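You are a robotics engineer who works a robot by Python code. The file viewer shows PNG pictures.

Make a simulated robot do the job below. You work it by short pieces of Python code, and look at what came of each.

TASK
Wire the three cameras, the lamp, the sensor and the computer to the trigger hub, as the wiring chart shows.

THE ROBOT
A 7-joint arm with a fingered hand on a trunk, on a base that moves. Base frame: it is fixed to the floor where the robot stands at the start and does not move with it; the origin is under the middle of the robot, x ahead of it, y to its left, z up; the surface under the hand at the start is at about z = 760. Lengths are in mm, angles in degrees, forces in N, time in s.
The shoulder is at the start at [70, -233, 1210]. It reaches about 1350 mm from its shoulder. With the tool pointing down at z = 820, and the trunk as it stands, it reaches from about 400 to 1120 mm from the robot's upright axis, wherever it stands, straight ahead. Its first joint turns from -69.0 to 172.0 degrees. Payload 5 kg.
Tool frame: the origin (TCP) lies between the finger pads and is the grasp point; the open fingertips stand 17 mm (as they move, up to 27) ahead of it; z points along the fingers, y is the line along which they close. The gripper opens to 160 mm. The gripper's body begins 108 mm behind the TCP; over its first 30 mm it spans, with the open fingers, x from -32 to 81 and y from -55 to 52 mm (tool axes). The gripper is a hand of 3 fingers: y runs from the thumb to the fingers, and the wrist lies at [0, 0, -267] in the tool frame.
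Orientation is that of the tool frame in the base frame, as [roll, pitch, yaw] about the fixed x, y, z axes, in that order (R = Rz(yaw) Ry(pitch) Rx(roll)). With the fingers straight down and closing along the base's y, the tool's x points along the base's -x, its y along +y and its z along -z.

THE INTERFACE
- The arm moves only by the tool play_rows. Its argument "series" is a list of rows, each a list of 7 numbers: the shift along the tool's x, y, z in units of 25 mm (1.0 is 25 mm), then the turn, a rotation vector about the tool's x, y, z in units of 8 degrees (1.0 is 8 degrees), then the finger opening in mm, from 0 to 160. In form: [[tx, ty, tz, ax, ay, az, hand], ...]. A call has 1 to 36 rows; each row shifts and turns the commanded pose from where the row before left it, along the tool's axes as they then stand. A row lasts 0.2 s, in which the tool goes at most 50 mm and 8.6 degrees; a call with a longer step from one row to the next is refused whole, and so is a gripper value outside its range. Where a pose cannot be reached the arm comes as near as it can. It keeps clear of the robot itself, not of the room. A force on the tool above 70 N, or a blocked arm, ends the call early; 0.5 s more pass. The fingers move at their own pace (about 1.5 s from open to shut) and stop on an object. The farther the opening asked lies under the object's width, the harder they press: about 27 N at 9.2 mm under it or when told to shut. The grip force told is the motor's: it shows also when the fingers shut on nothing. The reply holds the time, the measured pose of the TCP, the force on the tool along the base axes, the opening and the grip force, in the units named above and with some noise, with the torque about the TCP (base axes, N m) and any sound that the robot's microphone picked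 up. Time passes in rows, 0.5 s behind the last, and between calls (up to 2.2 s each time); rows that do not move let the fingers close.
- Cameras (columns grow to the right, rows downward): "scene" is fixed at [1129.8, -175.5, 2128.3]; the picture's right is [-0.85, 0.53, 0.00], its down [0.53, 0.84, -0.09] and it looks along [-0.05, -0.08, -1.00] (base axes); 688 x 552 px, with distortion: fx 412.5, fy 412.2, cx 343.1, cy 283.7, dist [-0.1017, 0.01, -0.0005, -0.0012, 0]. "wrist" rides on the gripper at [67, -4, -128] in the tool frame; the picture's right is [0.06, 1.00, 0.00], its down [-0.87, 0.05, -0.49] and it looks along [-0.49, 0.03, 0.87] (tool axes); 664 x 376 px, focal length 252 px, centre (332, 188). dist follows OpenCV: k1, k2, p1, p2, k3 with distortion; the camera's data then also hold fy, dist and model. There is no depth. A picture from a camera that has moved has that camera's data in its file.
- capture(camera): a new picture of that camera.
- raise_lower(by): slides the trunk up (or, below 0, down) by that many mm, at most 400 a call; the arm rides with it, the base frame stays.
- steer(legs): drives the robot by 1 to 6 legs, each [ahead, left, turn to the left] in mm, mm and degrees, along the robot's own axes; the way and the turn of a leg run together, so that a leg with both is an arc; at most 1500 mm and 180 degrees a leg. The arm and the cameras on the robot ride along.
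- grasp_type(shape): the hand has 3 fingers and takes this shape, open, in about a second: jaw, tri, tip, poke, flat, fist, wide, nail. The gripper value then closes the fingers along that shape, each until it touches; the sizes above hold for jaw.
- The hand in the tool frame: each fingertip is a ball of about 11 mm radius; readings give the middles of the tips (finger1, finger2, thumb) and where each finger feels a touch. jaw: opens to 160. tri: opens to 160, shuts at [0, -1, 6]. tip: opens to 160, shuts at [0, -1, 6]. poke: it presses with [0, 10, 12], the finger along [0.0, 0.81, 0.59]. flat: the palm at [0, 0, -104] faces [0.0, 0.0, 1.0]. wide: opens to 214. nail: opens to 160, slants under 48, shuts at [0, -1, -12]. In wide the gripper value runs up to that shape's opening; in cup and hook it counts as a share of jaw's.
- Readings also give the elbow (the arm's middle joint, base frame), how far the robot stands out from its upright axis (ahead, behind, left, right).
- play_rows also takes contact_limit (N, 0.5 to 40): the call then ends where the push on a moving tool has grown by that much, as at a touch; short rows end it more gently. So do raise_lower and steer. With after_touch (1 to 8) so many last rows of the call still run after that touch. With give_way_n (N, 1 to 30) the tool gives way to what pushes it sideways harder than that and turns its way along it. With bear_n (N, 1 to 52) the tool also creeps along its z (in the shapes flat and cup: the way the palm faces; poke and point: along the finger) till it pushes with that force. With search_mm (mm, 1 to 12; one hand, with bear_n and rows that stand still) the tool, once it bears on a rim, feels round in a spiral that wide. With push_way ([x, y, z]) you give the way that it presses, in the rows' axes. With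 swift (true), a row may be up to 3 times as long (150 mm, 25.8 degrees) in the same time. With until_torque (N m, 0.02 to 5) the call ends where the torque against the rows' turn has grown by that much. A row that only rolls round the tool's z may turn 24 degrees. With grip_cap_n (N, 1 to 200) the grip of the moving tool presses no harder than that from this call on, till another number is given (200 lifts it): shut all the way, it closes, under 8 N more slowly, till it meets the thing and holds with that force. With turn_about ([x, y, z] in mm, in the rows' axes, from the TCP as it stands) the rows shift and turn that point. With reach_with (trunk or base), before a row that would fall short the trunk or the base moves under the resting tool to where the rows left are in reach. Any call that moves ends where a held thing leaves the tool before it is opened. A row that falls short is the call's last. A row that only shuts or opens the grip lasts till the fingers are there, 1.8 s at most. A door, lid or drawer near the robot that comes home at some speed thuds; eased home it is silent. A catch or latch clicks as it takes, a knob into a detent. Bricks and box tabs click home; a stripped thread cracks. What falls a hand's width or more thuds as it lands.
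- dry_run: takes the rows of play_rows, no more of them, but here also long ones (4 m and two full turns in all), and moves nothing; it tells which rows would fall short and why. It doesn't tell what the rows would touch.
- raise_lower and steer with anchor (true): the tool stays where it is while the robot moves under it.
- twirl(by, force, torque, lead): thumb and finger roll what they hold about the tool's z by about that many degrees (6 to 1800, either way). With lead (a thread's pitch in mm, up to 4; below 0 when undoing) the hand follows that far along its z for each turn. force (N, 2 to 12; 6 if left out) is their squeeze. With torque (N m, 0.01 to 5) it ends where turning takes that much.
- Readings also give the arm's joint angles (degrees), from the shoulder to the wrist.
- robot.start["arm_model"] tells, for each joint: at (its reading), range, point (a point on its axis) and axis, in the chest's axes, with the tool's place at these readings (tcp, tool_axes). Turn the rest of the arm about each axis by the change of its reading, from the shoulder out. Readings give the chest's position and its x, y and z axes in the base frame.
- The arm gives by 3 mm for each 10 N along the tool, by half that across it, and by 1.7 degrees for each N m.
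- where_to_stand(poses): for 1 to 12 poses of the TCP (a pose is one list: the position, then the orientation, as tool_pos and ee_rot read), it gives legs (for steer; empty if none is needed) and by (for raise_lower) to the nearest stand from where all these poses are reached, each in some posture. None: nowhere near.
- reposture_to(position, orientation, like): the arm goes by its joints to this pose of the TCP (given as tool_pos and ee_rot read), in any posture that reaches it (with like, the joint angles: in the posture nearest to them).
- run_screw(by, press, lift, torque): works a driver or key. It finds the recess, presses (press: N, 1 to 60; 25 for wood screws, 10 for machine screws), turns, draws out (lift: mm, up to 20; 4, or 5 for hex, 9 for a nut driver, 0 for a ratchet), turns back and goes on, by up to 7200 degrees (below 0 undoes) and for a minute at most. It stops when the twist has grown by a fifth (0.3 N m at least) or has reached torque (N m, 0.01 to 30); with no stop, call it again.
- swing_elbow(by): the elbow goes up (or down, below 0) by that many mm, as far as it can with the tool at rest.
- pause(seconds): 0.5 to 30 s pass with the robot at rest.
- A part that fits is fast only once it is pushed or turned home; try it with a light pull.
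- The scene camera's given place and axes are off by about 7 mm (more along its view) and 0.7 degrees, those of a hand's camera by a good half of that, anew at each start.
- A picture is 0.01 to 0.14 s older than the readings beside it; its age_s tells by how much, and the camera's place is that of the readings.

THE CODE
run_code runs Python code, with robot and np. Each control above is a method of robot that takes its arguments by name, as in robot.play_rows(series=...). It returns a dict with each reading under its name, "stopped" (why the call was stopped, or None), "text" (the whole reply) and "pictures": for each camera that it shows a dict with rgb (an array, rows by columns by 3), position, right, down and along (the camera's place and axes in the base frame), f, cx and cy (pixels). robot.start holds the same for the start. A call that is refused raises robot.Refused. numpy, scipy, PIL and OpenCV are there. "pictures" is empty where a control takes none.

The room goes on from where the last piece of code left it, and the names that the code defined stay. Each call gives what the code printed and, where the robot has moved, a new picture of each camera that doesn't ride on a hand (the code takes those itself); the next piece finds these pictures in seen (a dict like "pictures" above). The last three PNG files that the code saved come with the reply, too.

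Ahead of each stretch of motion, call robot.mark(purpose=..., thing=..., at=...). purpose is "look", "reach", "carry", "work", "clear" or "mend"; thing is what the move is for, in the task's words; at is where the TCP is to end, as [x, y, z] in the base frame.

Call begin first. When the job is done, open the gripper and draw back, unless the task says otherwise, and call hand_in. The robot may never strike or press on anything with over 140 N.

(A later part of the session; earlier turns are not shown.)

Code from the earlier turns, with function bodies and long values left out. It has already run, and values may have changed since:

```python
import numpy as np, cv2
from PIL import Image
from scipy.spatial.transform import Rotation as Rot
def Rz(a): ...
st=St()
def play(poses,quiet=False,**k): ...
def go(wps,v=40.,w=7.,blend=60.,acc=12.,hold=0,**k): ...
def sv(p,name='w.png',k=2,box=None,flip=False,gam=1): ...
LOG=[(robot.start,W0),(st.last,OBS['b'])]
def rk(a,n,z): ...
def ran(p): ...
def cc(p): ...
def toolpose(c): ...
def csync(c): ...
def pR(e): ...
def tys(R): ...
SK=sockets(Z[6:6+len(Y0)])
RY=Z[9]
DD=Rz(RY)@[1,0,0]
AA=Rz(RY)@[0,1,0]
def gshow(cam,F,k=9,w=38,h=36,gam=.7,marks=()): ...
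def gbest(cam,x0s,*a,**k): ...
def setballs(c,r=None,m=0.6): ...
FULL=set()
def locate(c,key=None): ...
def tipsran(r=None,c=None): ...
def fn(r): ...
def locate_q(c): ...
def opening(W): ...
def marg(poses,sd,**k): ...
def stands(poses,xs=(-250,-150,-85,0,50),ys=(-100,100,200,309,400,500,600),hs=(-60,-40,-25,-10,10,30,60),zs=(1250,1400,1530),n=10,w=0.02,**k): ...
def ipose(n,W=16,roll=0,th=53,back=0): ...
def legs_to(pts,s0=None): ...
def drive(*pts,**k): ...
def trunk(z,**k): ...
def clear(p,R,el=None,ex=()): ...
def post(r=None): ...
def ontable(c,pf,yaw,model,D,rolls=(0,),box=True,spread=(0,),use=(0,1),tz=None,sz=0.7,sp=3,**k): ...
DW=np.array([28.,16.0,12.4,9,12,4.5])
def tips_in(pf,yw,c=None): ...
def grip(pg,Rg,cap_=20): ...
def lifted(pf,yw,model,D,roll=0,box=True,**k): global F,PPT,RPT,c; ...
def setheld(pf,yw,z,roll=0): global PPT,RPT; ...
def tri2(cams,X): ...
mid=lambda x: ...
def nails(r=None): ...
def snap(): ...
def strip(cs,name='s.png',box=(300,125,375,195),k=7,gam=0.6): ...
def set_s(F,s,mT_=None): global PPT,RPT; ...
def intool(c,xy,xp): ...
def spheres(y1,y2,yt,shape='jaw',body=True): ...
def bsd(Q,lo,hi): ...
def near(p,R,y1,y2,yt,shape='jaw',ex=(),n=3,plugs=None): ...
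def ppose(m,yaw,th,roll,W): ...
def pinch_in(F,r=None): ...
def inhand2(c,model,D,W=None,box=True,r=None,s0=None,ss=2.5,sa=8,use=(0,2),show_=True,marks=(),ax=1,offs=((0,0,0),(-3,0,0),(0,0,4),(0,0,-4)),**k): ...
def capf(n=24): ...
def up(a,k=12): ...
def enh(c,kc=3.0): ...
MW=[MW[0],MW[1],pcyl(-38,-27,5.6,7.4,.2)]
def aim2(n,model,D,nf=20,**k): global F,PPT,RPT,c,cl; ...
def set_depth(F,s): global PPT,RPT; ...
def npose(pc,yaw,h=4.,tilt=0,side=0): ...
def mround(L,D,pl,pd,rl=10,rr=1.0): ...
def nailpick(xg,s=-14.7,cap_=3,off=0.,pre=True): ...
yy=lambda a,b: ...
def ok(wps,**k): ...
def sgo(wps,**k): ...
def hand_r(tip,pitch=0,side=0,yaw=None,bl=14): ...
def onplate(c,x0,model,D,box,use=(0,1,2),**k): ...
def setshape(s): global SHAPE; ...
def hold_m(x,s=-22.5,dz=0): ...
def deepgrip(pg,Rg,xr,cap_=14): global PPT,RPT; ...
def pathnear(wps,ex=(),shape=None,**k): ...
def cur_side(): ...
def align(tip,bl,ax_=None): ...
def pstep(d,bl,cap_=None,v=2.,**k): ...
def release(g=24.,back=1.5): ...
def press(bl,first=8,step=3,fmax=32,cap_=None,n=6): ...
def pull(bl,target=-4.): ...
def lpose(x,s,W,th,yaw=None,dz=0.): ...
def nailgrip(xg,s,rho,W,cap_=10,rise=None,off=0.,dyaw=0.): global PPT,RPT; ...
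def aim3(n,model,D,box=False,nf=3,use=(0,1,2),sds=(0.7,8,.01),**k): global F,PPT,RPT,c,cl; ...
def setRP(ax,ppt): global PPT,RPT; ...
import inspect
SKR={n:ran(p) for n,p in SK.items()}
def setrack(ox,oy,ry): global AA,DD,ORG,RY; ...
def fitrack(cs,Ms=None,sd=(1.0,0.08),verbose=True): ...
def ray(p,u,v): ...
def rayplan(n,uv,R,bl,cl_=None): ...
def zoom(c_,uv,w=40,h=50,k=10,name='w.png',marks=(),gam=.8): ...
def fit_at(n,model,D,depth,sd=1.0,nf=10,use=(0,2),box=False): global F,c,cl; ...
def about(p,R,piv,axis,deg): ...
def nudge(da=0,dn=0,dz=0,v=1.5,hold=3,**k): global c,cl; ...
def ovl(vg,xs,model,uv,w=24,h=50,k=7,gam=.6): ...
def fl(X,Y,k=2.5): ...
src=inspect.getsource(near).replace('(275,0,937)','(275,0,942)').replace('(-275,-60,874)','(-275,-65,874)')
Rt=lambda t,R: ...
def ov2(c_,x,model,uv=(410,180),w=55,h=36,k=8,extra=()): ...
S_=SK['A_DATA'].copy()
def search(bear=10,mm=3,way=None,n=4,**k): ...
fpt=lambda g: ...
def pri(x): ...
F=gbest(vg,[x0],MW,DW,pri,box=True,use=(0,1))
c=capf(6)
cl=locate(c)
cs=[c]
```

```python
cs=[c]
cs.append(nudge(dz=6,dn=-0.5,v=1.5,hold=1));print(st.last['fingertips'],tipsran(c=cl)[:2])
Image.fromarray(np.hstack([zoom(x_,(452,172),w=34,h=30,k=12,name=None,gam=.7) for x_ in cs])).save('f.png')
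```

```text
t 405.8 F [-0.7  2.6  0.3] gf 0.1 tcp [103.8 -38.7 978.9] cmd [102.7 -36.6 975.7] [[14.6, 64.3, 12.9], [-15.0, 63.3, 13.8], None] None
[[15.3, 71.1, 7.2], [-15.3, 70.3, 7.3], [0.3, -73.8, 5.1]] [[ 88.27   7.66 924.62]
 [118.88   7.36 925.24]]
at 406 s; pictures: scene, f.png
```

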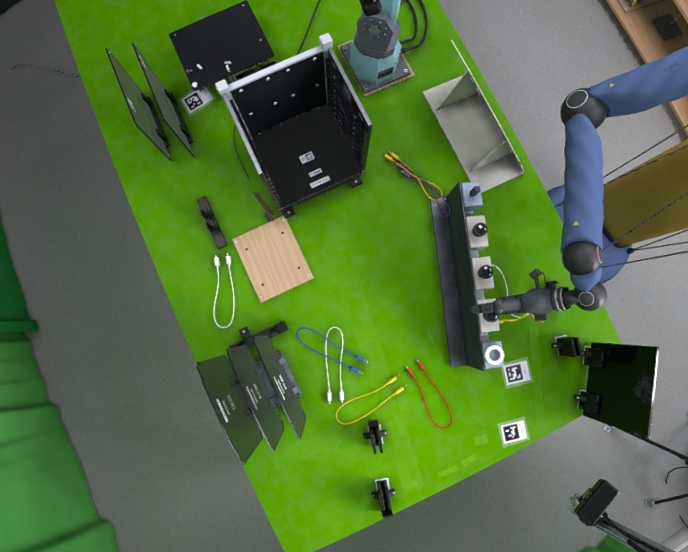

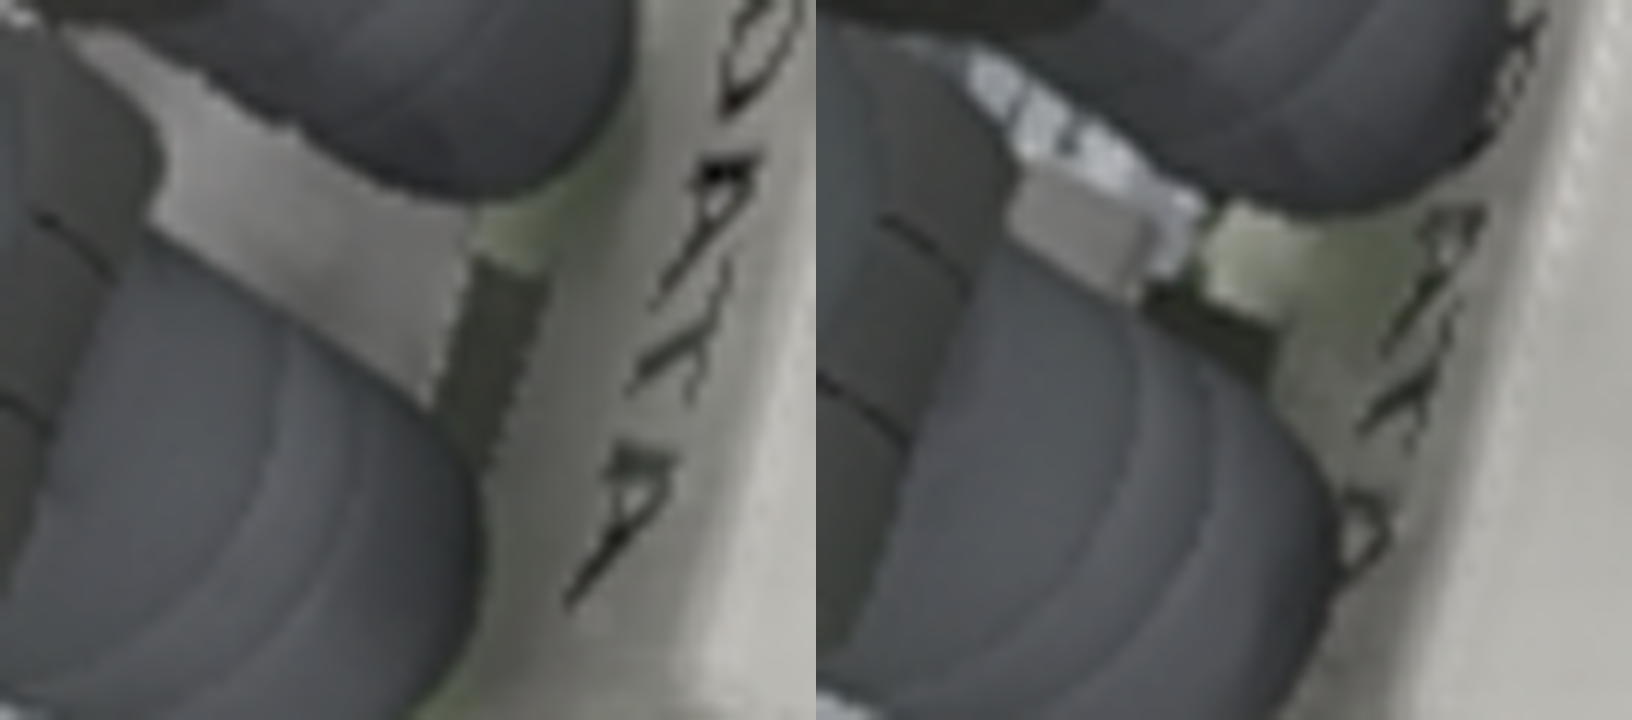

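```python
m=rk(103,41,900.5)
for th in(35,45,55):
  for ro in(0,8):
    pg,Rg,hg=ppose(m,RY,th,ro,8.)
    g_=opening(8)+8
    print(th,ro,round(g_,1),near(pg,Rg,g_/2+10.5,g_/2+10.5,-g_/2-11,'jaw',n=3,plugs=['A_TRIG']),near(pg+DD*6+[0,0,5],Rg,hg,hg-8,-hg,'jaw',n=2,plugs=['A_TRIG']))
print(Rot.from_matrix(Rg).as_euler('xyz',degrees=True),hg)
```

```text
35 0 20.4 [(0.0, 'A_TRIG', 'f10.75'), (6.4, 'tops', 'f21.0'), (16.5, 'lens124', 'f21.0')] [(3.8, 'A_TRIG', 'f10.75'), (6.3, 'tops', 'f21.0')]
35 8 20.4 [(3.9, 'A_TRIG', 'f10.5'), (6.4, 'tops', 'f21.0'), (16.5, 'lens124', 'f21.0')] [(6.3, 'tops', 'f21.0'), (7.5, 'A_TRIG', 'f10.5')]
45 0 20.4 [(0.3, 'A_TRIG', 'f10.75'), (10.0, 'tops', 'f20.0'), (22.4, 'lens124', 'f20.5')] [(5.3, 'A_TRIG', 'f10.75'), (9.6, 'tops', 'f20.0')]
45 8 20.4 [(4.5, 'A_TRIG', 'f10.5'), (10.0, 'tops', 'f20.0'), (22.1, 'lens124', 'f20.5')] [(8.3, 'A_TRIG', 'f10.5'), (9.6, 'tops', 'f20.0')]
55 0 20.4 [(1.0, 'A_TRIG', 'f10.75'), (14.0, 'tops', 'f20.0'), (26.5, 'lens124', 'f20.0')] [(5.5, 'A_TRIG', 'f10.75'), (12.4, 'tops', 'f20.0')]
55 8 20.4 [(4.7, 'A_TRIG', 'f10.5'), (14.0, 'tops', 'f20.0'), (26.3, 'lens124', 'f20.0')] [(9.0, 'A_TRIG', 'f10.5'), (12.4, 'tops', 'f20.0')]
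[134.32  36.82 103.3 ] 12.095970403402944
at 406 s; pictures: none, as the robot has not moved
```

```python
FULL.add('A_DATA')
pg,Rg,hg=ppose(m,RY,45,10,8.)
pb=st.p-DD*40+[0,0,35]
print(pathnear([(st.p-DD*10+[0,0,3],None,None),(pb,None,160.)],v=20))
r=sgo([(st.p-DD*10+[0,0,3],None,None),(pb,None,None)],v=20,acc=6,blend=8,quiet=True)
r=setshape('jaw');print(r['fingertips'],r.get('touch'))
pre=pg+[0,0,30]-DD*12
wps=[(rk(103,62,1000),Rot.from_rotvec([0,0,0]).as_matrix()@st.R@Rz(28),70.),(pre,Rg,24.)]
print(pathnear(wps,v=30,blend=25),ok(wps,v=30,blend=25))
```

```text
[('A_DATA', (3.9, 'f20.0')), ('tops', (11.3, 'f1nail')), ('A_TRIG', (14.9, 'f20.25'))]
6 clear (72, 'lens124') | every row is in reach
[[14.2, 88.5, 7.7], [-14.1, 89.3, 5.2], [0.5, -89.9, 5.0]] None
21 clear (107, 'holder1') | every row is in reach
[('A_DATA', (15.7, 'thnail')), ('tops', (22.7, 'f2nail')), ('A_TRIG', (24.8, 'f1nail')), ('lens124', (47.3, 'thnail'))] True
at 408 s; pictures: scene
```

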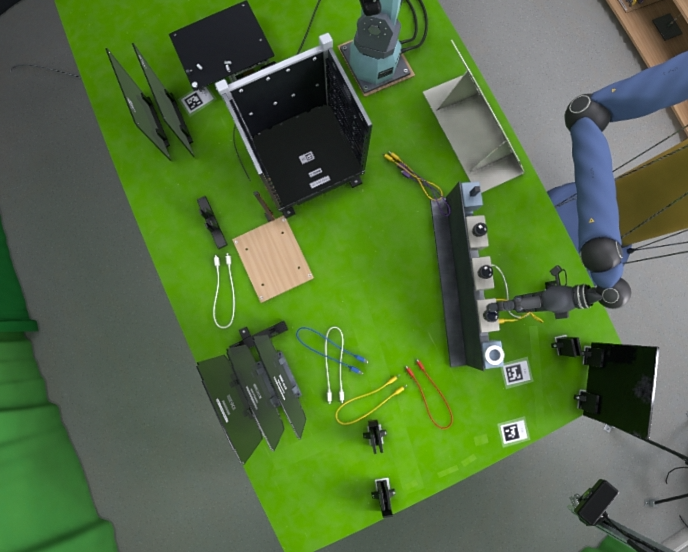

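```python
robot.mark(purpose='reach',thing='white plug in CAM A DATA',at=[float(v) for v in pg])
r=go(wps,v=30,blend=25,acc=8,hold=2,quiet=True);print(fn(r),r['fingertips'],r.get('touch'),r['joint angles'])
c=capf(10);LOG.append((st.last,c));cl=locate(c);vg=cc(cl);pT,RT=toolpose(cl);setballs(cl);sv(c,'w.png',2.5,flip=True)
def fit_in(n,model,D,depths=(3,5),pitches=(-4,-10,-16),box=True,roll=0.,use=(0,2),sdd=3.):
    global F
    vg=cc(cl)
    def pri(x):
        R=pR(x[3:]);o=ran(x[:3])-ran(SK[n]);ax=R[:,0];t=o+np.array([ax@AA,-ax@DD,ax[2]])*(o[1]+1)/(ax@DD)
        return [t[0]/.4,t[2]/.4,(o[1]-(D[3]-np.mean(depths)))/sdd,(x[3]-RY)/4,x[4]/15,(x[5]-roll)/(2 if box else .01)]
    x0s=[np.r_[SK[n]-pR([RY,p_,0])@[D[3]-d_,0,0],RY,p_,roll] for p_ in pitches for d_ in depths]
    F=gbest(vg,x0s,model,D,pri,box=box,use=use);x=F['x']
    print('sc %.0f'%F['sc'],'front',ran(x[:3]),'ypr',x[3:]-[RY,0,0],'sd',F['sd'],'relief',ran(x[:3]+pR(x[3:])@[-D[0]-8,0,0]))
    Image.fromarray(gshow(vg,F,w=36,h=36,k=10)).save('f.png');return x
x=fit_in('A_DATA',MW,DW)
```

```text
[ 0.    0.02 -0.04] [[15.4, 22.2, 6.0], [-15.0, 22.0, 6.7], [0.2, -24.4, 5.5]] None [35.9, 27.2, -71.3, 103.1, 29.9, -81.9, 11.4]
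sockets ['POWER', 'H_LAMP', 'H_T3', 'H_D1', 'H_SENS', 'H_LINK', 'PC'] shift [ 0.08 -0.33  0.4   0.01  0.02 -0.04] res 0.08979201063112187
sc 16 front [104.47   2.53 905.61] ypr [ -0.8  -12.24  -4.53] sd [0.68 0.37 0.27 0.43 0.9  1.28] relief [104.96  37.7  897.97]
at 414 s; pictures: scene, w.png, f.png
```

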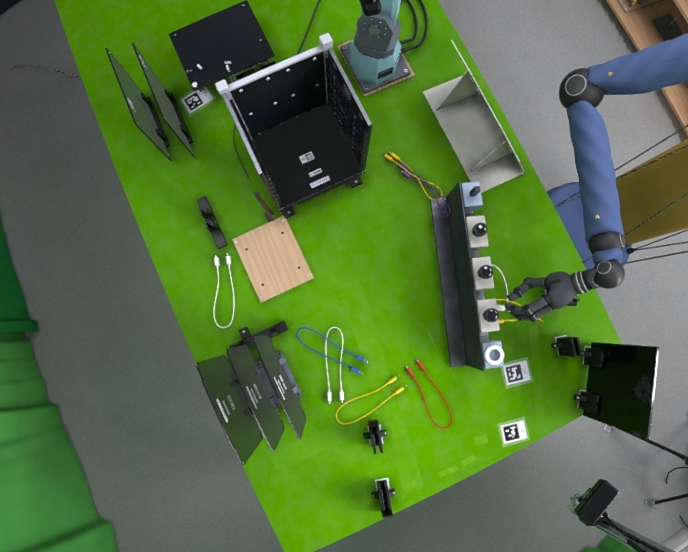

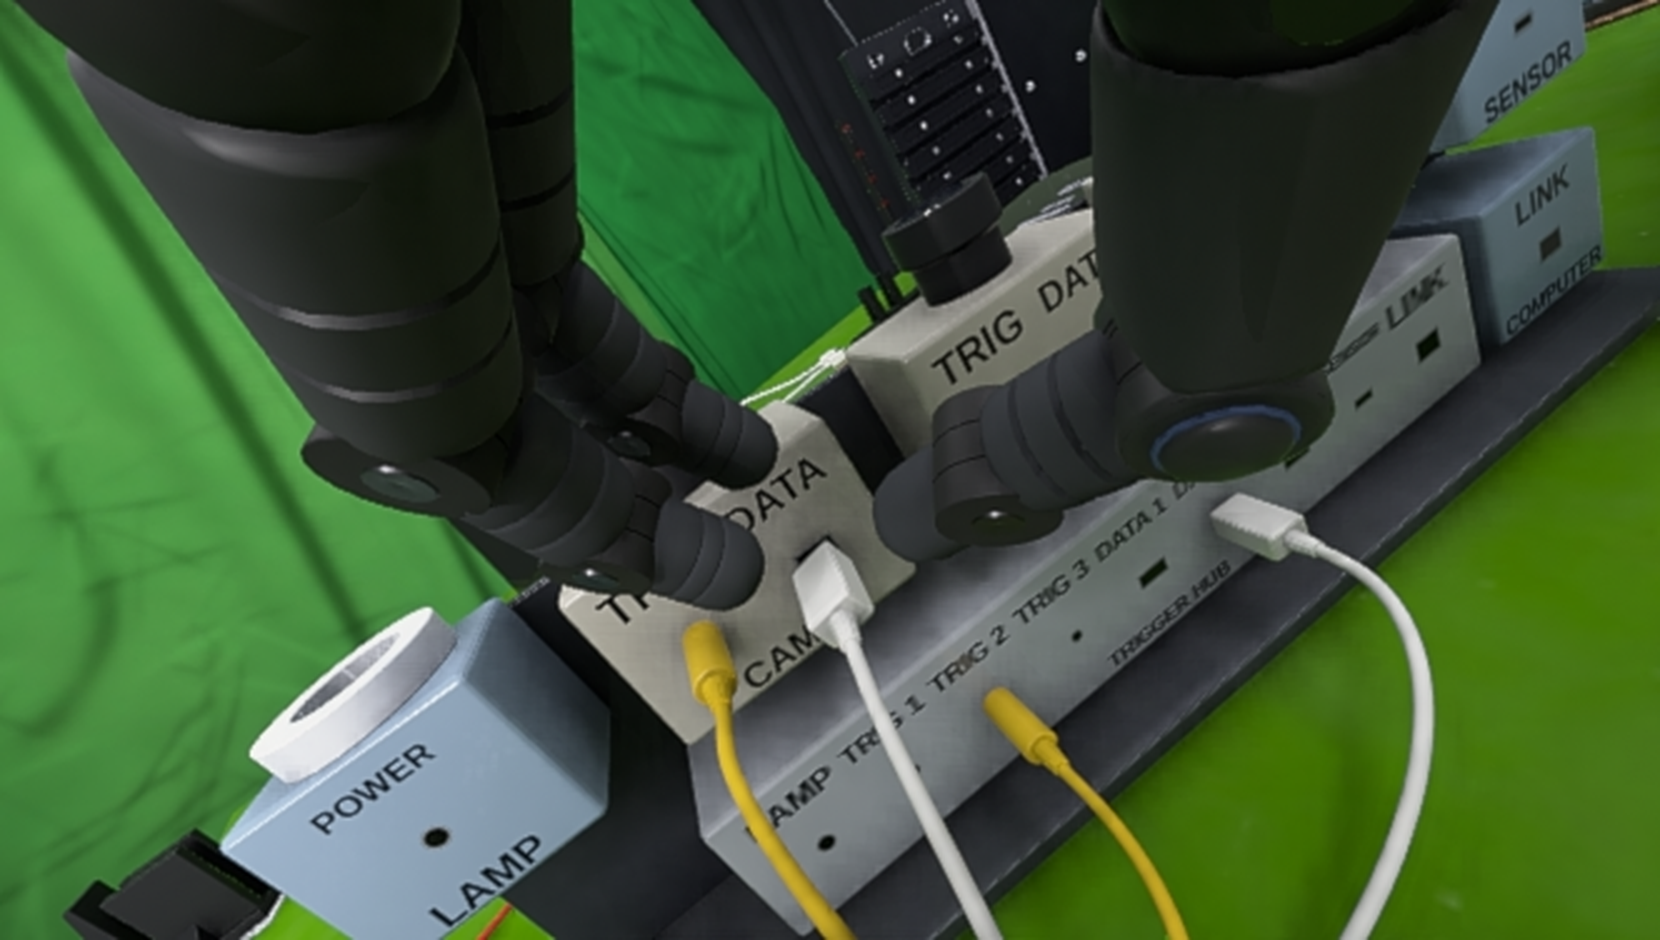

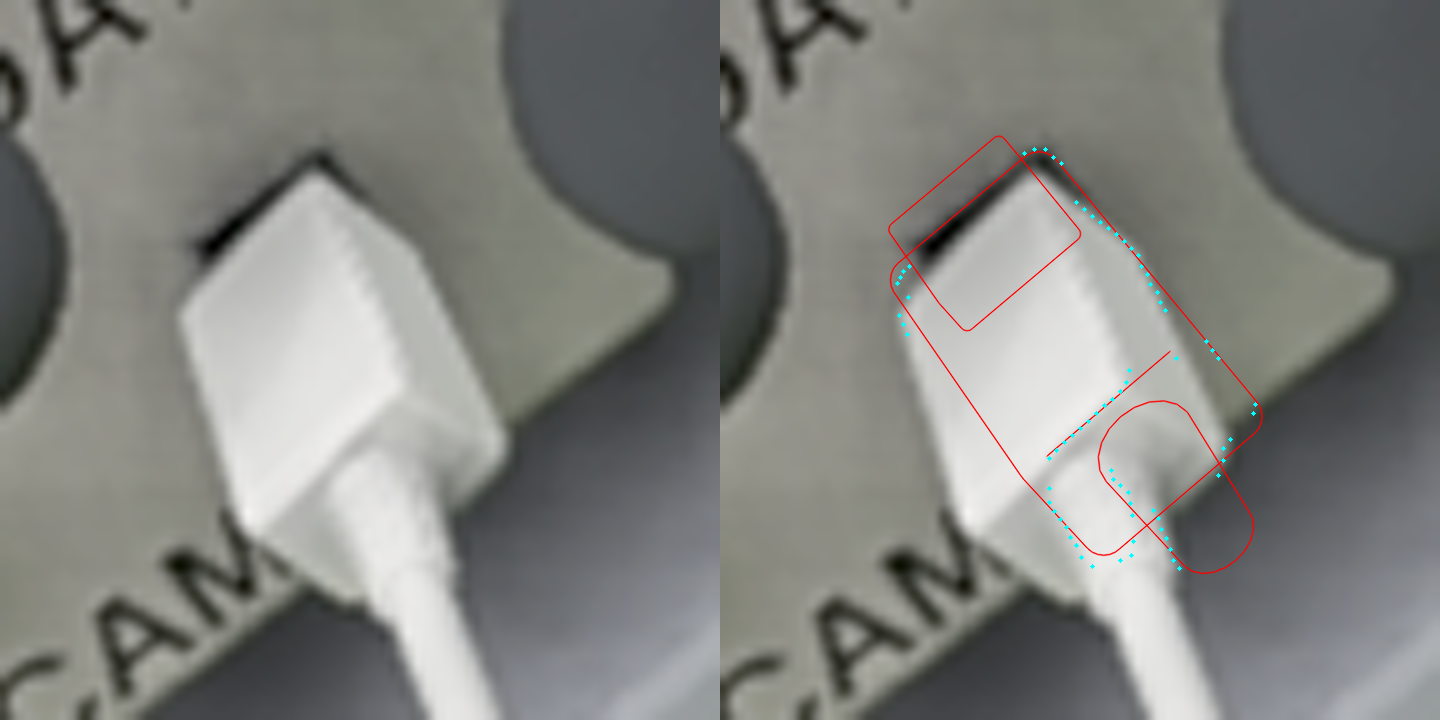

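```python
def fit_in(n,model,D,depths=(3,5),pitches=(-4,-10,-16),yaws=(0,),rolls=(0,),box=True,use=(0,2),sdd=3.):
    global F
    vg=cc(cl)
    def pri(x):
        R=pR(x[3:]);o=ran(x[:3])-ran(SK[n]);ax=R[:,0];t=o+np.array([ax@AA,-ax@DD,ax[2]])*(o[1]+1)/(ax@DD)
        return [t[0]/.5,t[2]/.5,(o[1]-(D[3]-np.mean(depths)))/sdd,(x[3]-RY)/10,x[4]/15,(x[5]-rolls[0])/(6 if box else .01)]
    x0s=[np.r_[SK[n]-pR([RY+y_,p_,0])@[D[3]-d_,0,0],RY+y_,p_,r_] for p_ in pitches for d_ in depths for y_ in yaws for r_ in rolls]
    F=gbest(vg,x0s,model,D,pri,box=box,use=use);x=F['x']
    print('sc %.0f'%F['sc'],'front',ran(x[:3]),'ypr',x[3:]-[RY,0,0],'sd',F['sd'],'relief',ran(x[:3]+pR(x[3:])@[-D[0]-8,0,0]))
    Image.fromarray(gshow(vg,F,w=36,h=36,k=10)).save('f.png');return x
x=fit_in('A_DATA',MW,DW,depths=(2.5,),pitches=(-10,-16),yaws=(-6,-12),rolls=(0,-6))
```

```text
sc 86 front [104.75   7.71 905.21] ypr [-10.15  -6.89 -13.12] sd [0.4  0.24 0.22 0.19 0.39 0.52] relief [111.04  42.89 900.9 ]
at 414 s; pictures: f.png
```

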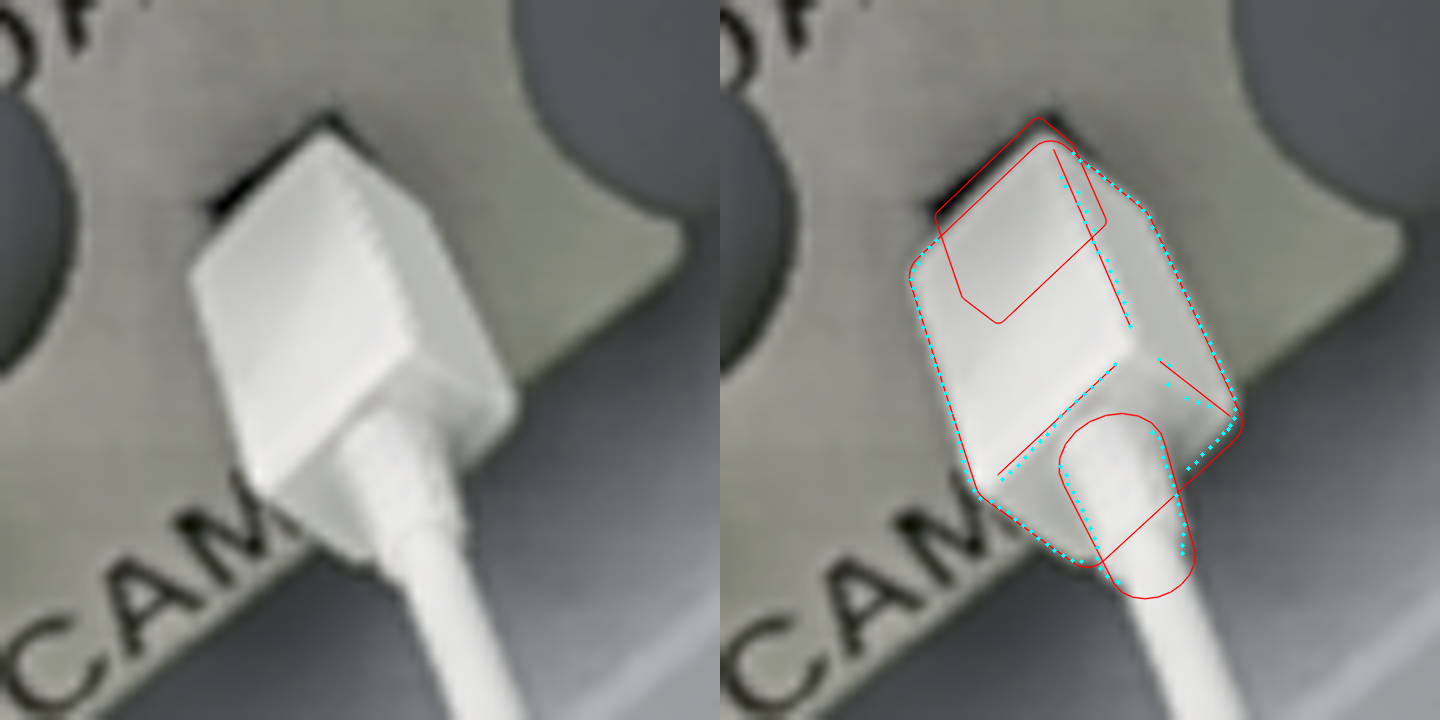

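```python
PL={'A_TRIG':('r',12.4,28.3),'H_T2':('r',12.4,28.3)}
def plugsd(Q,k_):
    a_,_,z_=SKR[k_];t=PL.get(k_,('b',16,28,12.4));rr=np.hypot(Q[:,0]-a_,Q[:,2]-z_)
    def cy(r_,n0,n1):
        d1=rr-r_;d2=np.maximum(n0-Q[:,1],Q[:,1]-n1);return np.hypot(np.maximum(d1,0),np.maximum(d2,0))+np.minimum(np.maximum(d1,d2),0)
    L=t[2];b=cy(t[1]/2,0,L) if t[0]=='r' else bsd(Q,(a_-t[1]/2,0,z_-t[3]/2),(a_+t[1]/2,L,z_+t[3]/2))
    return np.minimum(b,cy(3.6,0,L+10))
src=inspect.getsource(near) if False else src
i0=src.index("        a_,_,z_=ran(SK[k_])");i1=src.index("    for k_,d in sdf(P)")
src=src[:i0]+"        o[k_]=plugsd(Q,k_)\n"+src[i1:];exec(src)
xw=x.copy()
for s_ in(-22,):
  m=xw[:3]+pR(xw[3:])@[s_,0,0];print(ran(m))
  for th in(45,55,65):
    for yw in(-10,0):
      for ro in(-5,0,5):
        pg,Rg,hg=ppose(m,RY+yw,th,ro,16.);g_=opening(16)
        print(th,yw,ro,round(g_,1),near(pg,Rg,g_/2+10.5,g_/2+10.5,-g_/2-11,'jaw',n=2,plugs=['A_TRIG']),near(pg,Rg,hg,hg-6,-hg,'jaw',n=1,plugs=['A_TRIG']))
```

```text
[108.6   29.21 902.58]
45 -10 -5 21.0 [(-8.8, 'A_TRIG', 'f10.5'), (-2.8, 'tops', 'f20.0')] [(-8.0, 'A_TRIG', 'f10.75')]
45 -10 0 21.0 [(-6.4, 'A_TRIG', 'f10.5'), (-2.5, 'tops', 'f20.0')] [(-5.0, 'A_TRIG', 'f10.75')]
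45 -10 5 21.0 [(-3.7, 'A_TRIG', 'f10.5'), (-2.2, 'tops', 'f20.0')] [(-2.3, 'A_TRIG', 'f10.5')]
45 0 -5 21.0 [(-6.8, 'A_TRIG', 'f10.5'), (-1.1, 'tops', 'f20.0')] [(-5.2, 'A_TRIG', 'f10.75')]
45 0 0 21.0 [(-5.3, 'A_TRIG', 'f10.5'), (-1.1, 'tops', 'f20.0')] [(-2.9, 'A_TRIG', 'f10.5')]
45 0 5 21.0 [(-3.1, 'A_TRIG', 'f10.5'), (-1.1, 'tops', 'f20.0')] [(-1.1, 'A_TRIG', 'f10.5')]
55 -10 -5 21.0 [(-9.3, 'A_TRIG', 'f10.5'), (1.0, 'tops', 'f20.0')] [(-7.9, 'A_TRIG', 'f10.75')]
55 -10 0 21.0 [(-7.0, 'A_TRIG', 'f10.5'), (1.4, 'tops', 'f20.0')] [(-5.5, 'A_TRIG', 'f10.75')]
55 -10 5 21.0 [(-4.4, 'A_TRIG', 'f10.5'), (1.7, 'tops', 'f20.0')] [(-2.9, 'A_TRIG', 'f10.5')]
55 0 -5 21.0 [(-6.6, 'A_TRIG', 'f10.75'), (2.4, 'tops', 'f2nail')] [(-6.0, 'A_TRIG', 'f10.75')]
55 0 0 21.0 [(-4.3, 'A_TRIG', 'f10.5'), (2.4, 'tops', 'f2nail')] [(-3.1, 'A_TRIG', 'f10.75')]
55 0 5 21.0 [(-2.5, 'A_TRIG', 'f10.25'), (2.4, 'tops', 'f2nail')] [(-0.6, 'A_TRIG', 'f10.5')]
65 -10 -5 21.0 [(-9.2, 'A_TRIG', 'f10.5'), (5.3, 'tops', 'f20.0')] [(-7.8, 'A_TRIG', 'f10.75')]
65 -10 0 21.0 [(-7.5, 'A_TRIG', 'f10.5'), (5.7, 'tops', 'f20.0')] [(-5.1, 'A_TRIG', 'f10.75')]
65 -10 5 21.0 [(-5.1, 'A_TRIG', 'f10.5'), (6.1, 'tops', 'f20.0')] [(-3.3, 'A_TRIG', 'f10.5')]
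65 0 -5 21.0 [(-7.9, 'A_TRIG', 'f10.75'), (6.3, 'tops', 'f2nail')] [(-6.9, 'A_TRIG', 'f10.75')]
65 0 0 21.0 [(-4.8, 'A_TRIG', 'f10.5'), (6.3, 'tops', 'f2nail')] [(-4.2, 'A_TRIG', 'f10.75')]
65 0 5 21.0 [(-2.3, 'A_TRIG', 'f10.5'), (6.3, 'tops', 'f2nail')] [(-1.4, 'A_TRIG', 'f10.75')]
at 414 s; pictures: none, as the robot has not moved
```

```python
m=xw[:3]+pR(xw[3:])@[-35,0,0];print(ran(m))
pg,Rg,hg=ppose(m,RY-8,48,12,7.);g_=17.
print(near(pg,Rg,g_/2+10.5,g_/2+10.5,-g_/2-11,'jaw',n=3,plugs=['A_TRIG']))
csync(cl)
pre=pg+[0,0,9]
r=sgo([(pre,Rg,g_)],v=10,w=3,acc=5,hold=2,quiet=True);print(fn(r),r['fingertips'],r.get('touch'))
c=capf(6);LOG.append((st.last,c));cl=locate(c);setballs(cl);print(tipsran(c=cl))
x=fit_in('A_DATA',MW,DW,depths=(1.5,),pitches=(-7,),yaws=(-10,),rolls=(-13,))
```

```text
[110.87  41.92 901.02]
[(3.2, 'A_TRIG', 'f10.25'), (12.8, 'tops', 'f20.0'), (24.3, 'lens124', 'f20.5')]
5 clear (88, 'holder1') | every row is in reach
[-0.19 -0.14  0.33] [[15.4, 18.5, 5.3], [-14.5, 18.7, 7.0], [0.1, -19.7, 4.5]] None
sockets ['POWER', 'B_TRIG', 'B_DATA', 'H_LAMP', 'H_T1', 'H_T3', 'H_D1', 'PC'] shift [-0.18  0.51  0.8   0.02  0.02  0.04] res 0.1917163679735836
[[128.02  39.42 917.24]
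 [106.48  23.42 930.54]
 [ 90.92  48.65 901.99]]
sc 60 front [104.82   8.39 905.63] ypr [ -9.42  -6.99 -15.77] sd [0.63 0.51 0.23 0.21 0.38 0.67] relief [110.67  43.64 901.25]
at 415 s; pictures: scene, f.png
```

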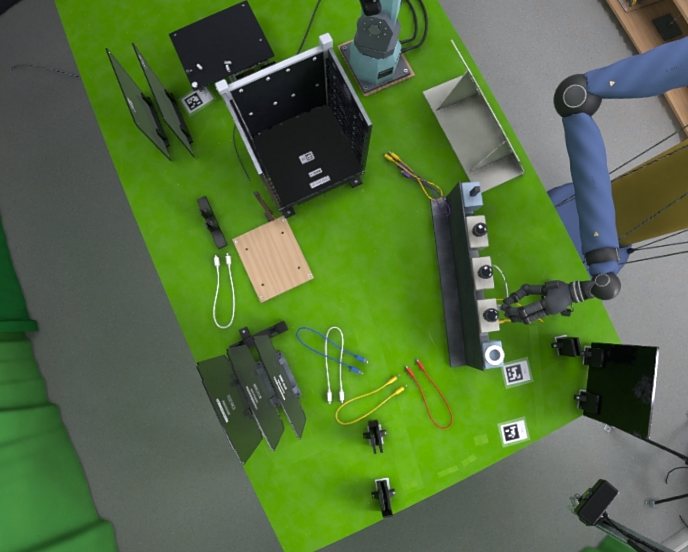

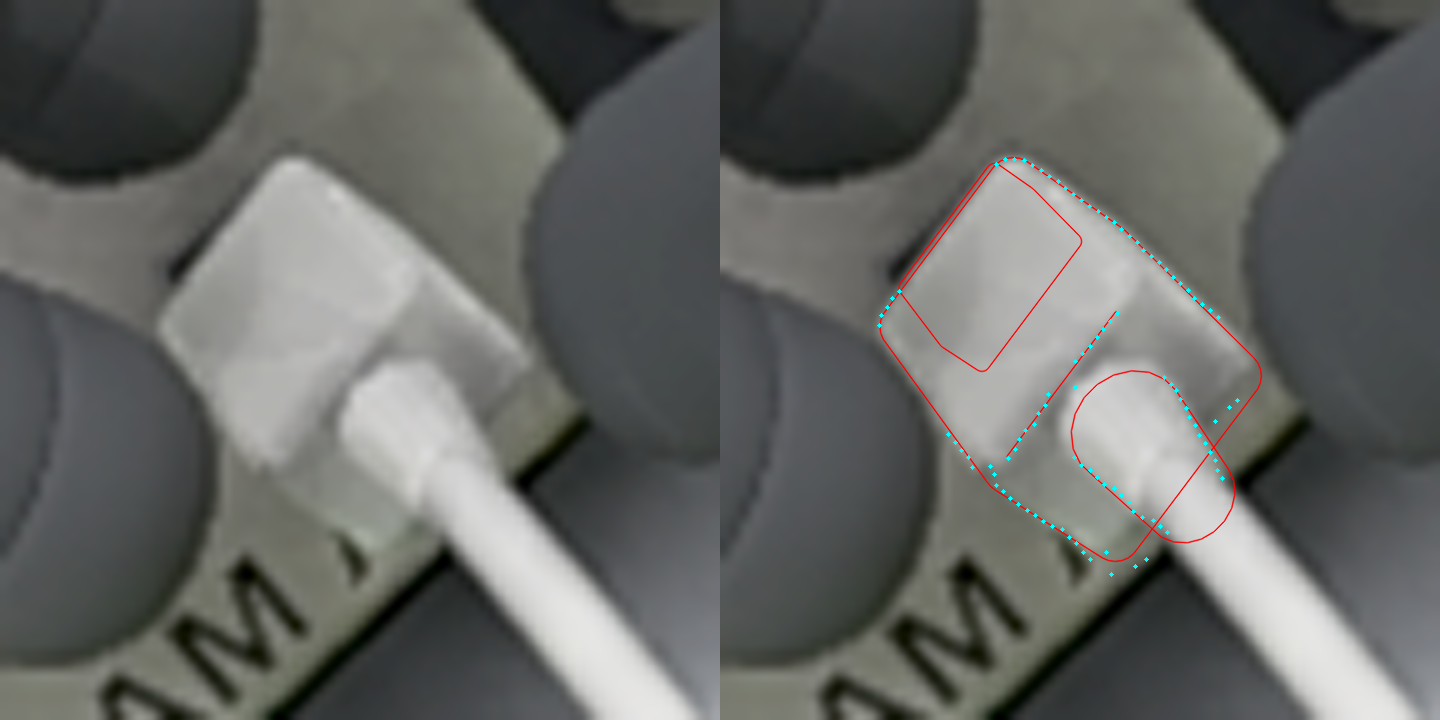

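```python
T=tipsran(c=cl);d=np.array([111.0,42.6,901.5])-(T[0]+T[2])/2;print(d)
p1=st.p+AA*d[0]-DD*d[1]+[0,0,d[2]]
r=go([(p1,None,None)],v=4,acc=3,hold=1,quiet=True);print(fn(r),r.get('touch'))
r=play([(p1,st.R,0.)],grip_cap_n=5,quiet=True);print(fn(r),r['fingertips'],r.get('touch'),r['finger_force'])
c=capf(3);LOG.append((st.last,c));cl=locate(c);setballs(cl);print(tipsran(c=cl));zoom(c,(345,150),w=45,h=40,k=10,gam=.7)
```

```text
[ 1.53 -1.44 -8.12]
[-0.4   0.14  1.2 ] None
[0.06 0.52 0.21] [[15.0, 8.7, 6.4], [-14.7, 17.2, 6.2], [-0.5, -14.1, 5.4]] [[7.8, 2.4, 4.0], [-9.4, 14.0, 17.9], [-4.0, -6.1, 9.8]] 3.7
sockets ['POWER', 'B_TRIG', 'H_LAMP', 'H_T1', 'H_T3', 'PC'] shift [ 0.16 -0.68  0.77  0.08  0.04  0.03] res 0.05144361751524684
[[123.76  41.6  902.49]
 [107.82  23.62 921.91]
 [ 96.91  44.38 896.77]]
at 417 s; pictures: scene, w.png
```

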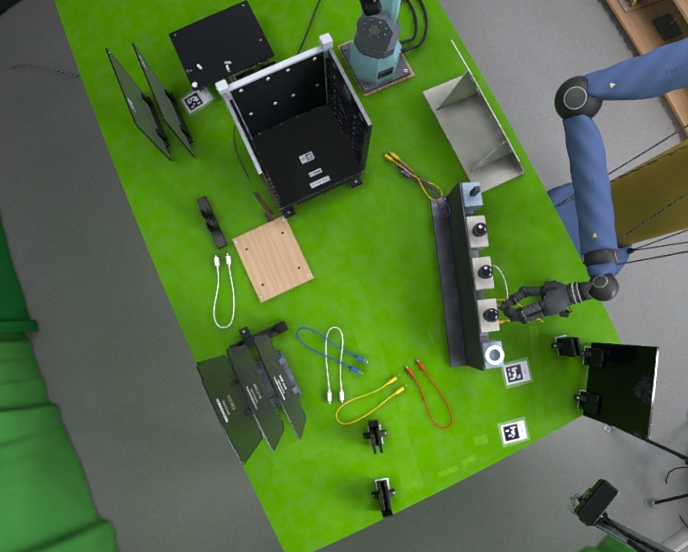

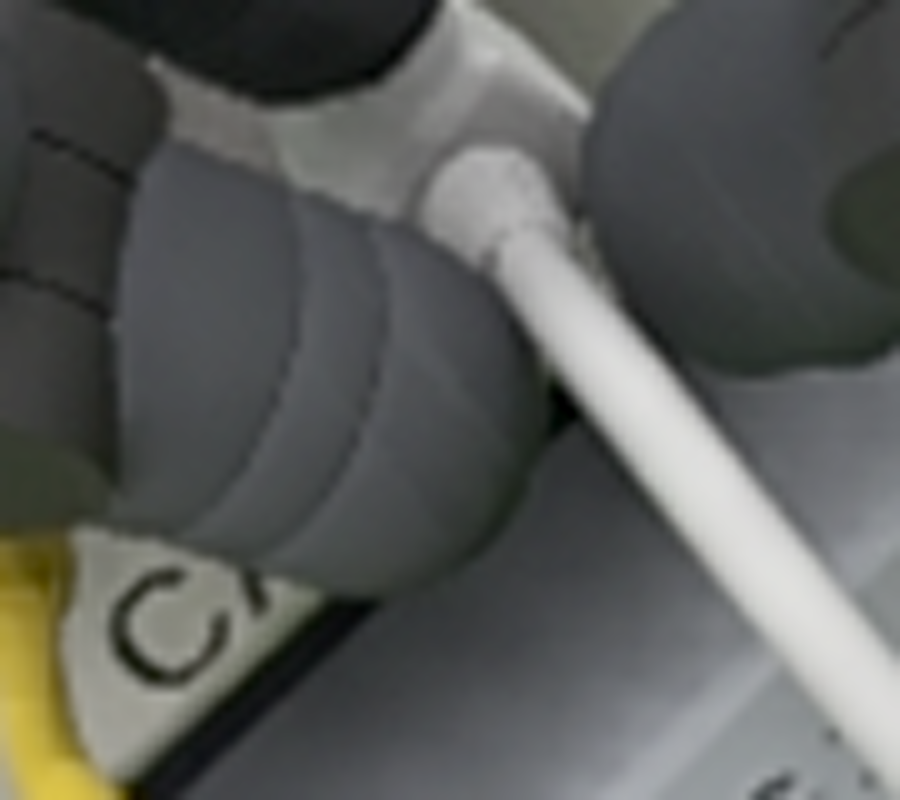

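```python
c=capf(10);cl=locate(c);setballs(cl,m=0.2);pT,RT=toolpose(cl);print([ran(pT+RT@np.array(t)).round(1) for t in st.last['touch'] if t])
x=fit_in('A_DATA',MW,DW,depths=(1.5,3),pitches=(-7,-12),yaws=(-10,-5),rolls=(-13,0));sv(c,'w.png',2.5,flip=True,gam=.8)
```

```text
sockets ['POWER', 'B_TRIG', 'H_LAMP', 'H_T1', 'H_T3', 'PC'] shift [ 0.16 -0.69  0.77  0.08  0.04  0.03] res 0.04895697756930417
[array([114. ,  42.6, 903.7]), array([110.6,  18.6, 910. ]), array([100.2,  35.9, 900.5])]
sc 23 front [104.87   6.7  905.75] ypr [-11.09  -7.3  -20.3 ] sd [1.2  0.88 0.28 0.49 0.85 1.89] relief [111.74  41.74 901.18]
at 417 s; pictures: f.png, w.png
```

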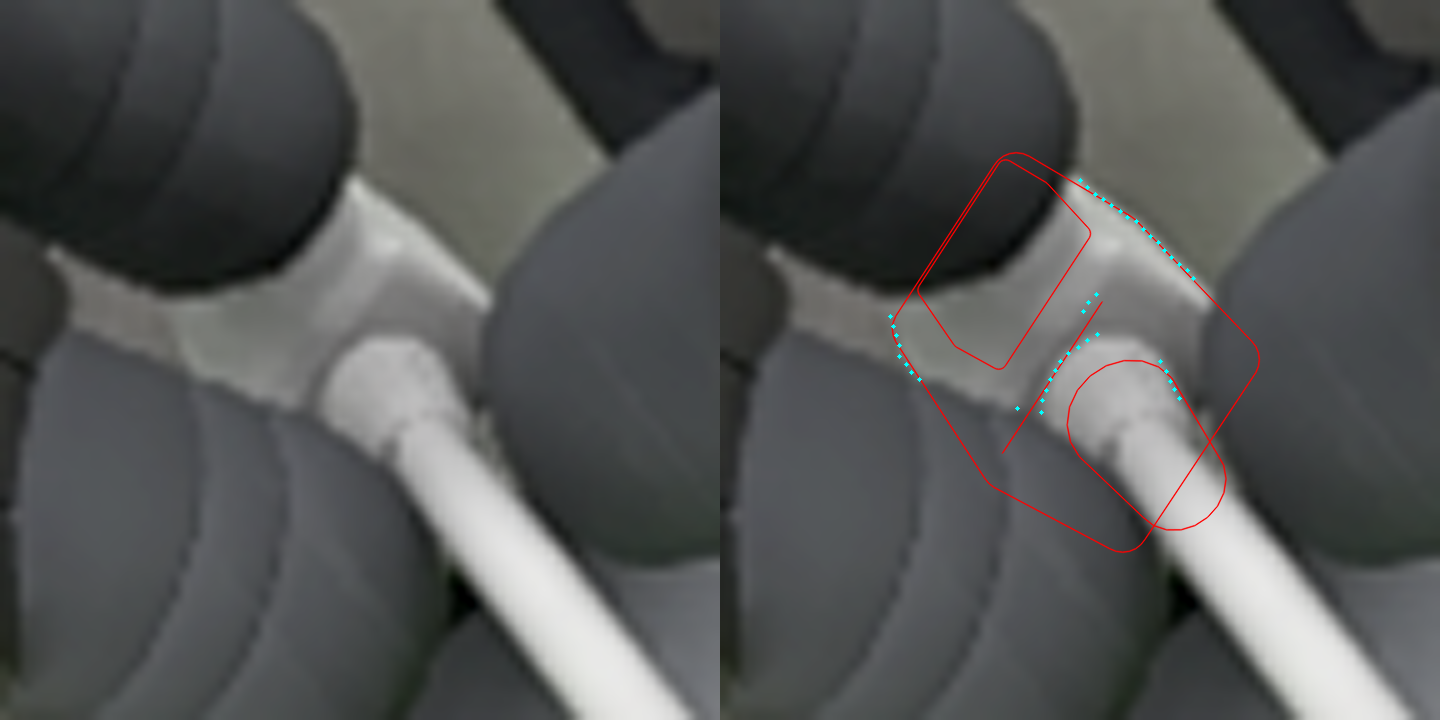

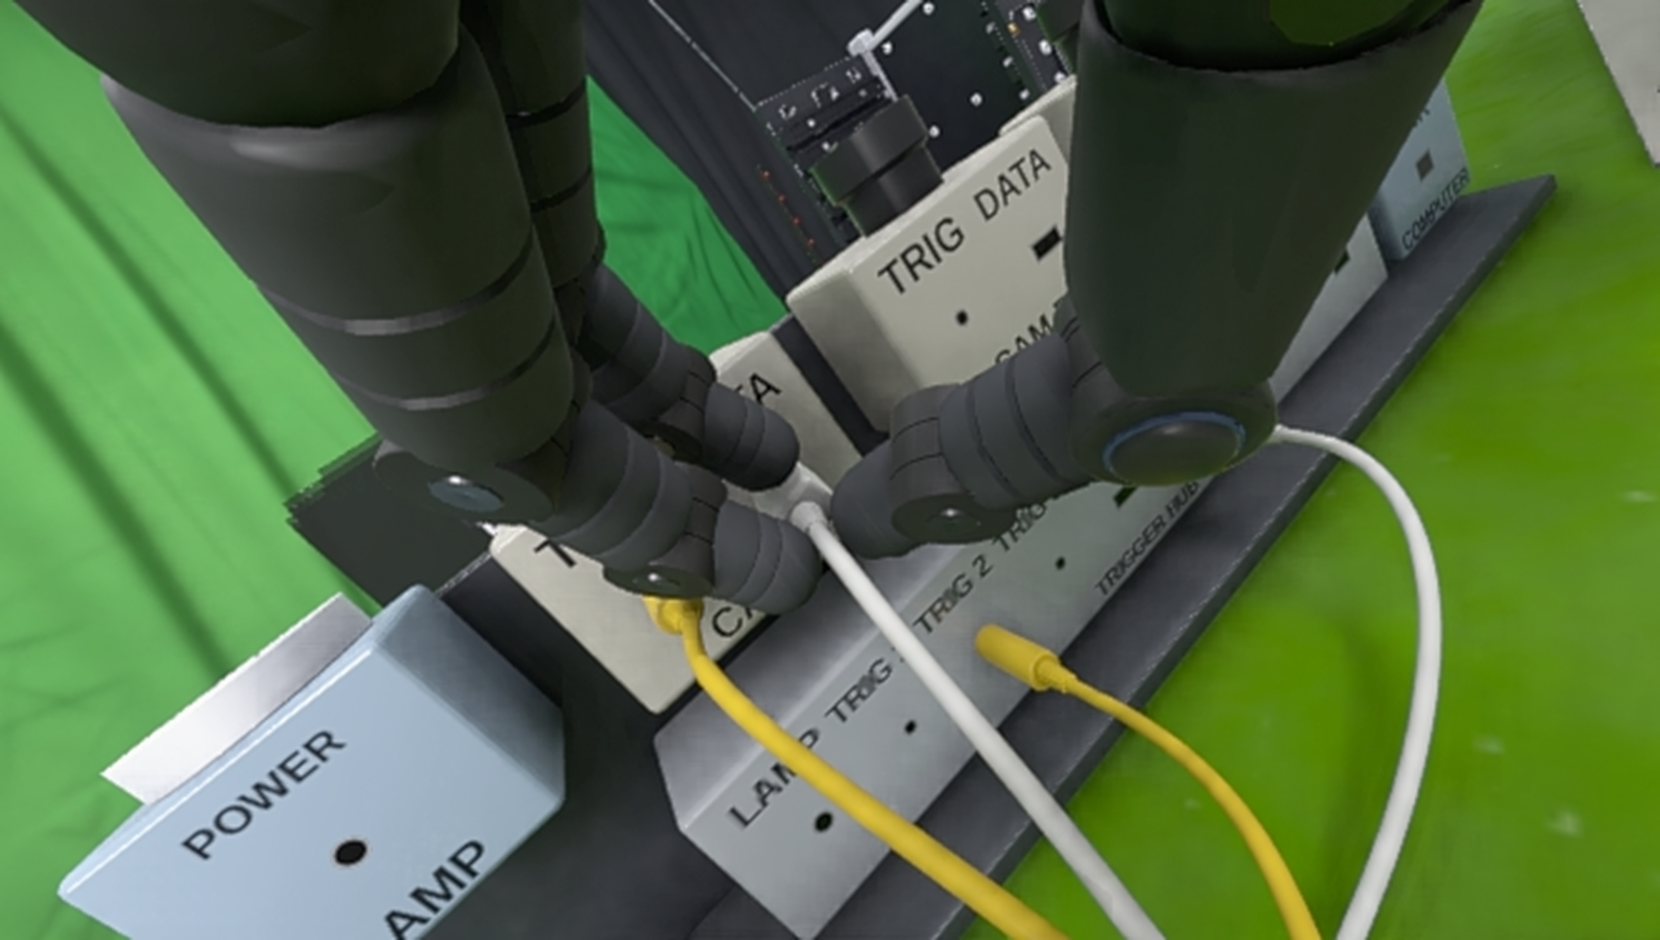

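```python
Q=pR([RY,0,0])@pR([RY-10.3,-4.5,-18]).T;piv=S_+DD*1.0
csync(cl);p1=piv+Q@(st.p-piv)+DD*0.7;R1=Q@st.R
ft=np.array(st.last['fingertips']);print(near(p1,R1,*ft[:,1],'jaw',n=3,plugs=['A_TRIG']),near(p1+DD*8,R1,*ft[:,1],'jaw',n=3,plugs=['A_TRIG']))
robot.mark(purpose='work',thing='white plug into CAM A DATA',at=[float(v) for v in p1+DD*8])
Qh=Rot.from_rotvec(Rot.from_matrix(Q).as_rotvec()/2).as_matrix()
r=sgo([(piv+Qh@(st.p-piv)+DD*.4,Qh@st.R,None),(p1,R1,None)],v=3,w=3,acc=2,blend=3,hold=2,quiet=True);print(fn(r),r['fingertips'],r.get('touch'),r['finger_force'])
c=capf(6);LOG.append((st.last,c));cl=locate(c);setballs(cl,m=0.2);pT,RT=toolpose(cl);print([ran(pT+RT@np.array(t)).round(1) for t in st.last['touch'] if t])
x=fit_in('A_DATA',MW,DW,depths=(1.5,3),pitches=(0,-4),yaws=(0,),rolls=(0,-10));sv(c,'w.png',2.5,flip=True,gam=.8)
```

```text
[(12.3, 'tops', 'f20.0'), (19.6, 'A_TRIG', 'f10.0'), (24.4, 'lens124', 'f20.5')] [(4.3, 'tops', 'f20.0'), (16.5, 'lens124', 'f20.5'), (17.6, 'A_TRIG', 'f10.0')]
8 clear (81, 'holder1') | every row is in reach
[-0.15  1.74  0.43] [[15.1, 8.4, 4.5], [-14.7, 15.1, 7.1], [-0.2, -11.7, 3.9]] [[8.9, 2.3, 4.8], [-10.1, 12.1, 17.1], [-2.1, -5.2, 10.4]] 4.8
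sockets ['POWER', 'B_TRIG', 'B_DATA', 'H_LAMP', 'H_T1'] shift [ 1.21  0.05  0.39  0.04  0.01 -0.04] res 0.09711552213673258
[array([106.9,  43.6, 907.4]), array([103.5,  19.6, 911.8]), array([ 97.3,  35.2, 900.6])]
sc 17 front [103.58   6.06 906.12] ypr [-3.3  -4.53 -1.67] sd [1.22 0.51 0.34 1.09 0.76 1.7 ] relief [105.65  41.89 903.27]
at 419 s; pictures: scene, f.png, w.png
```

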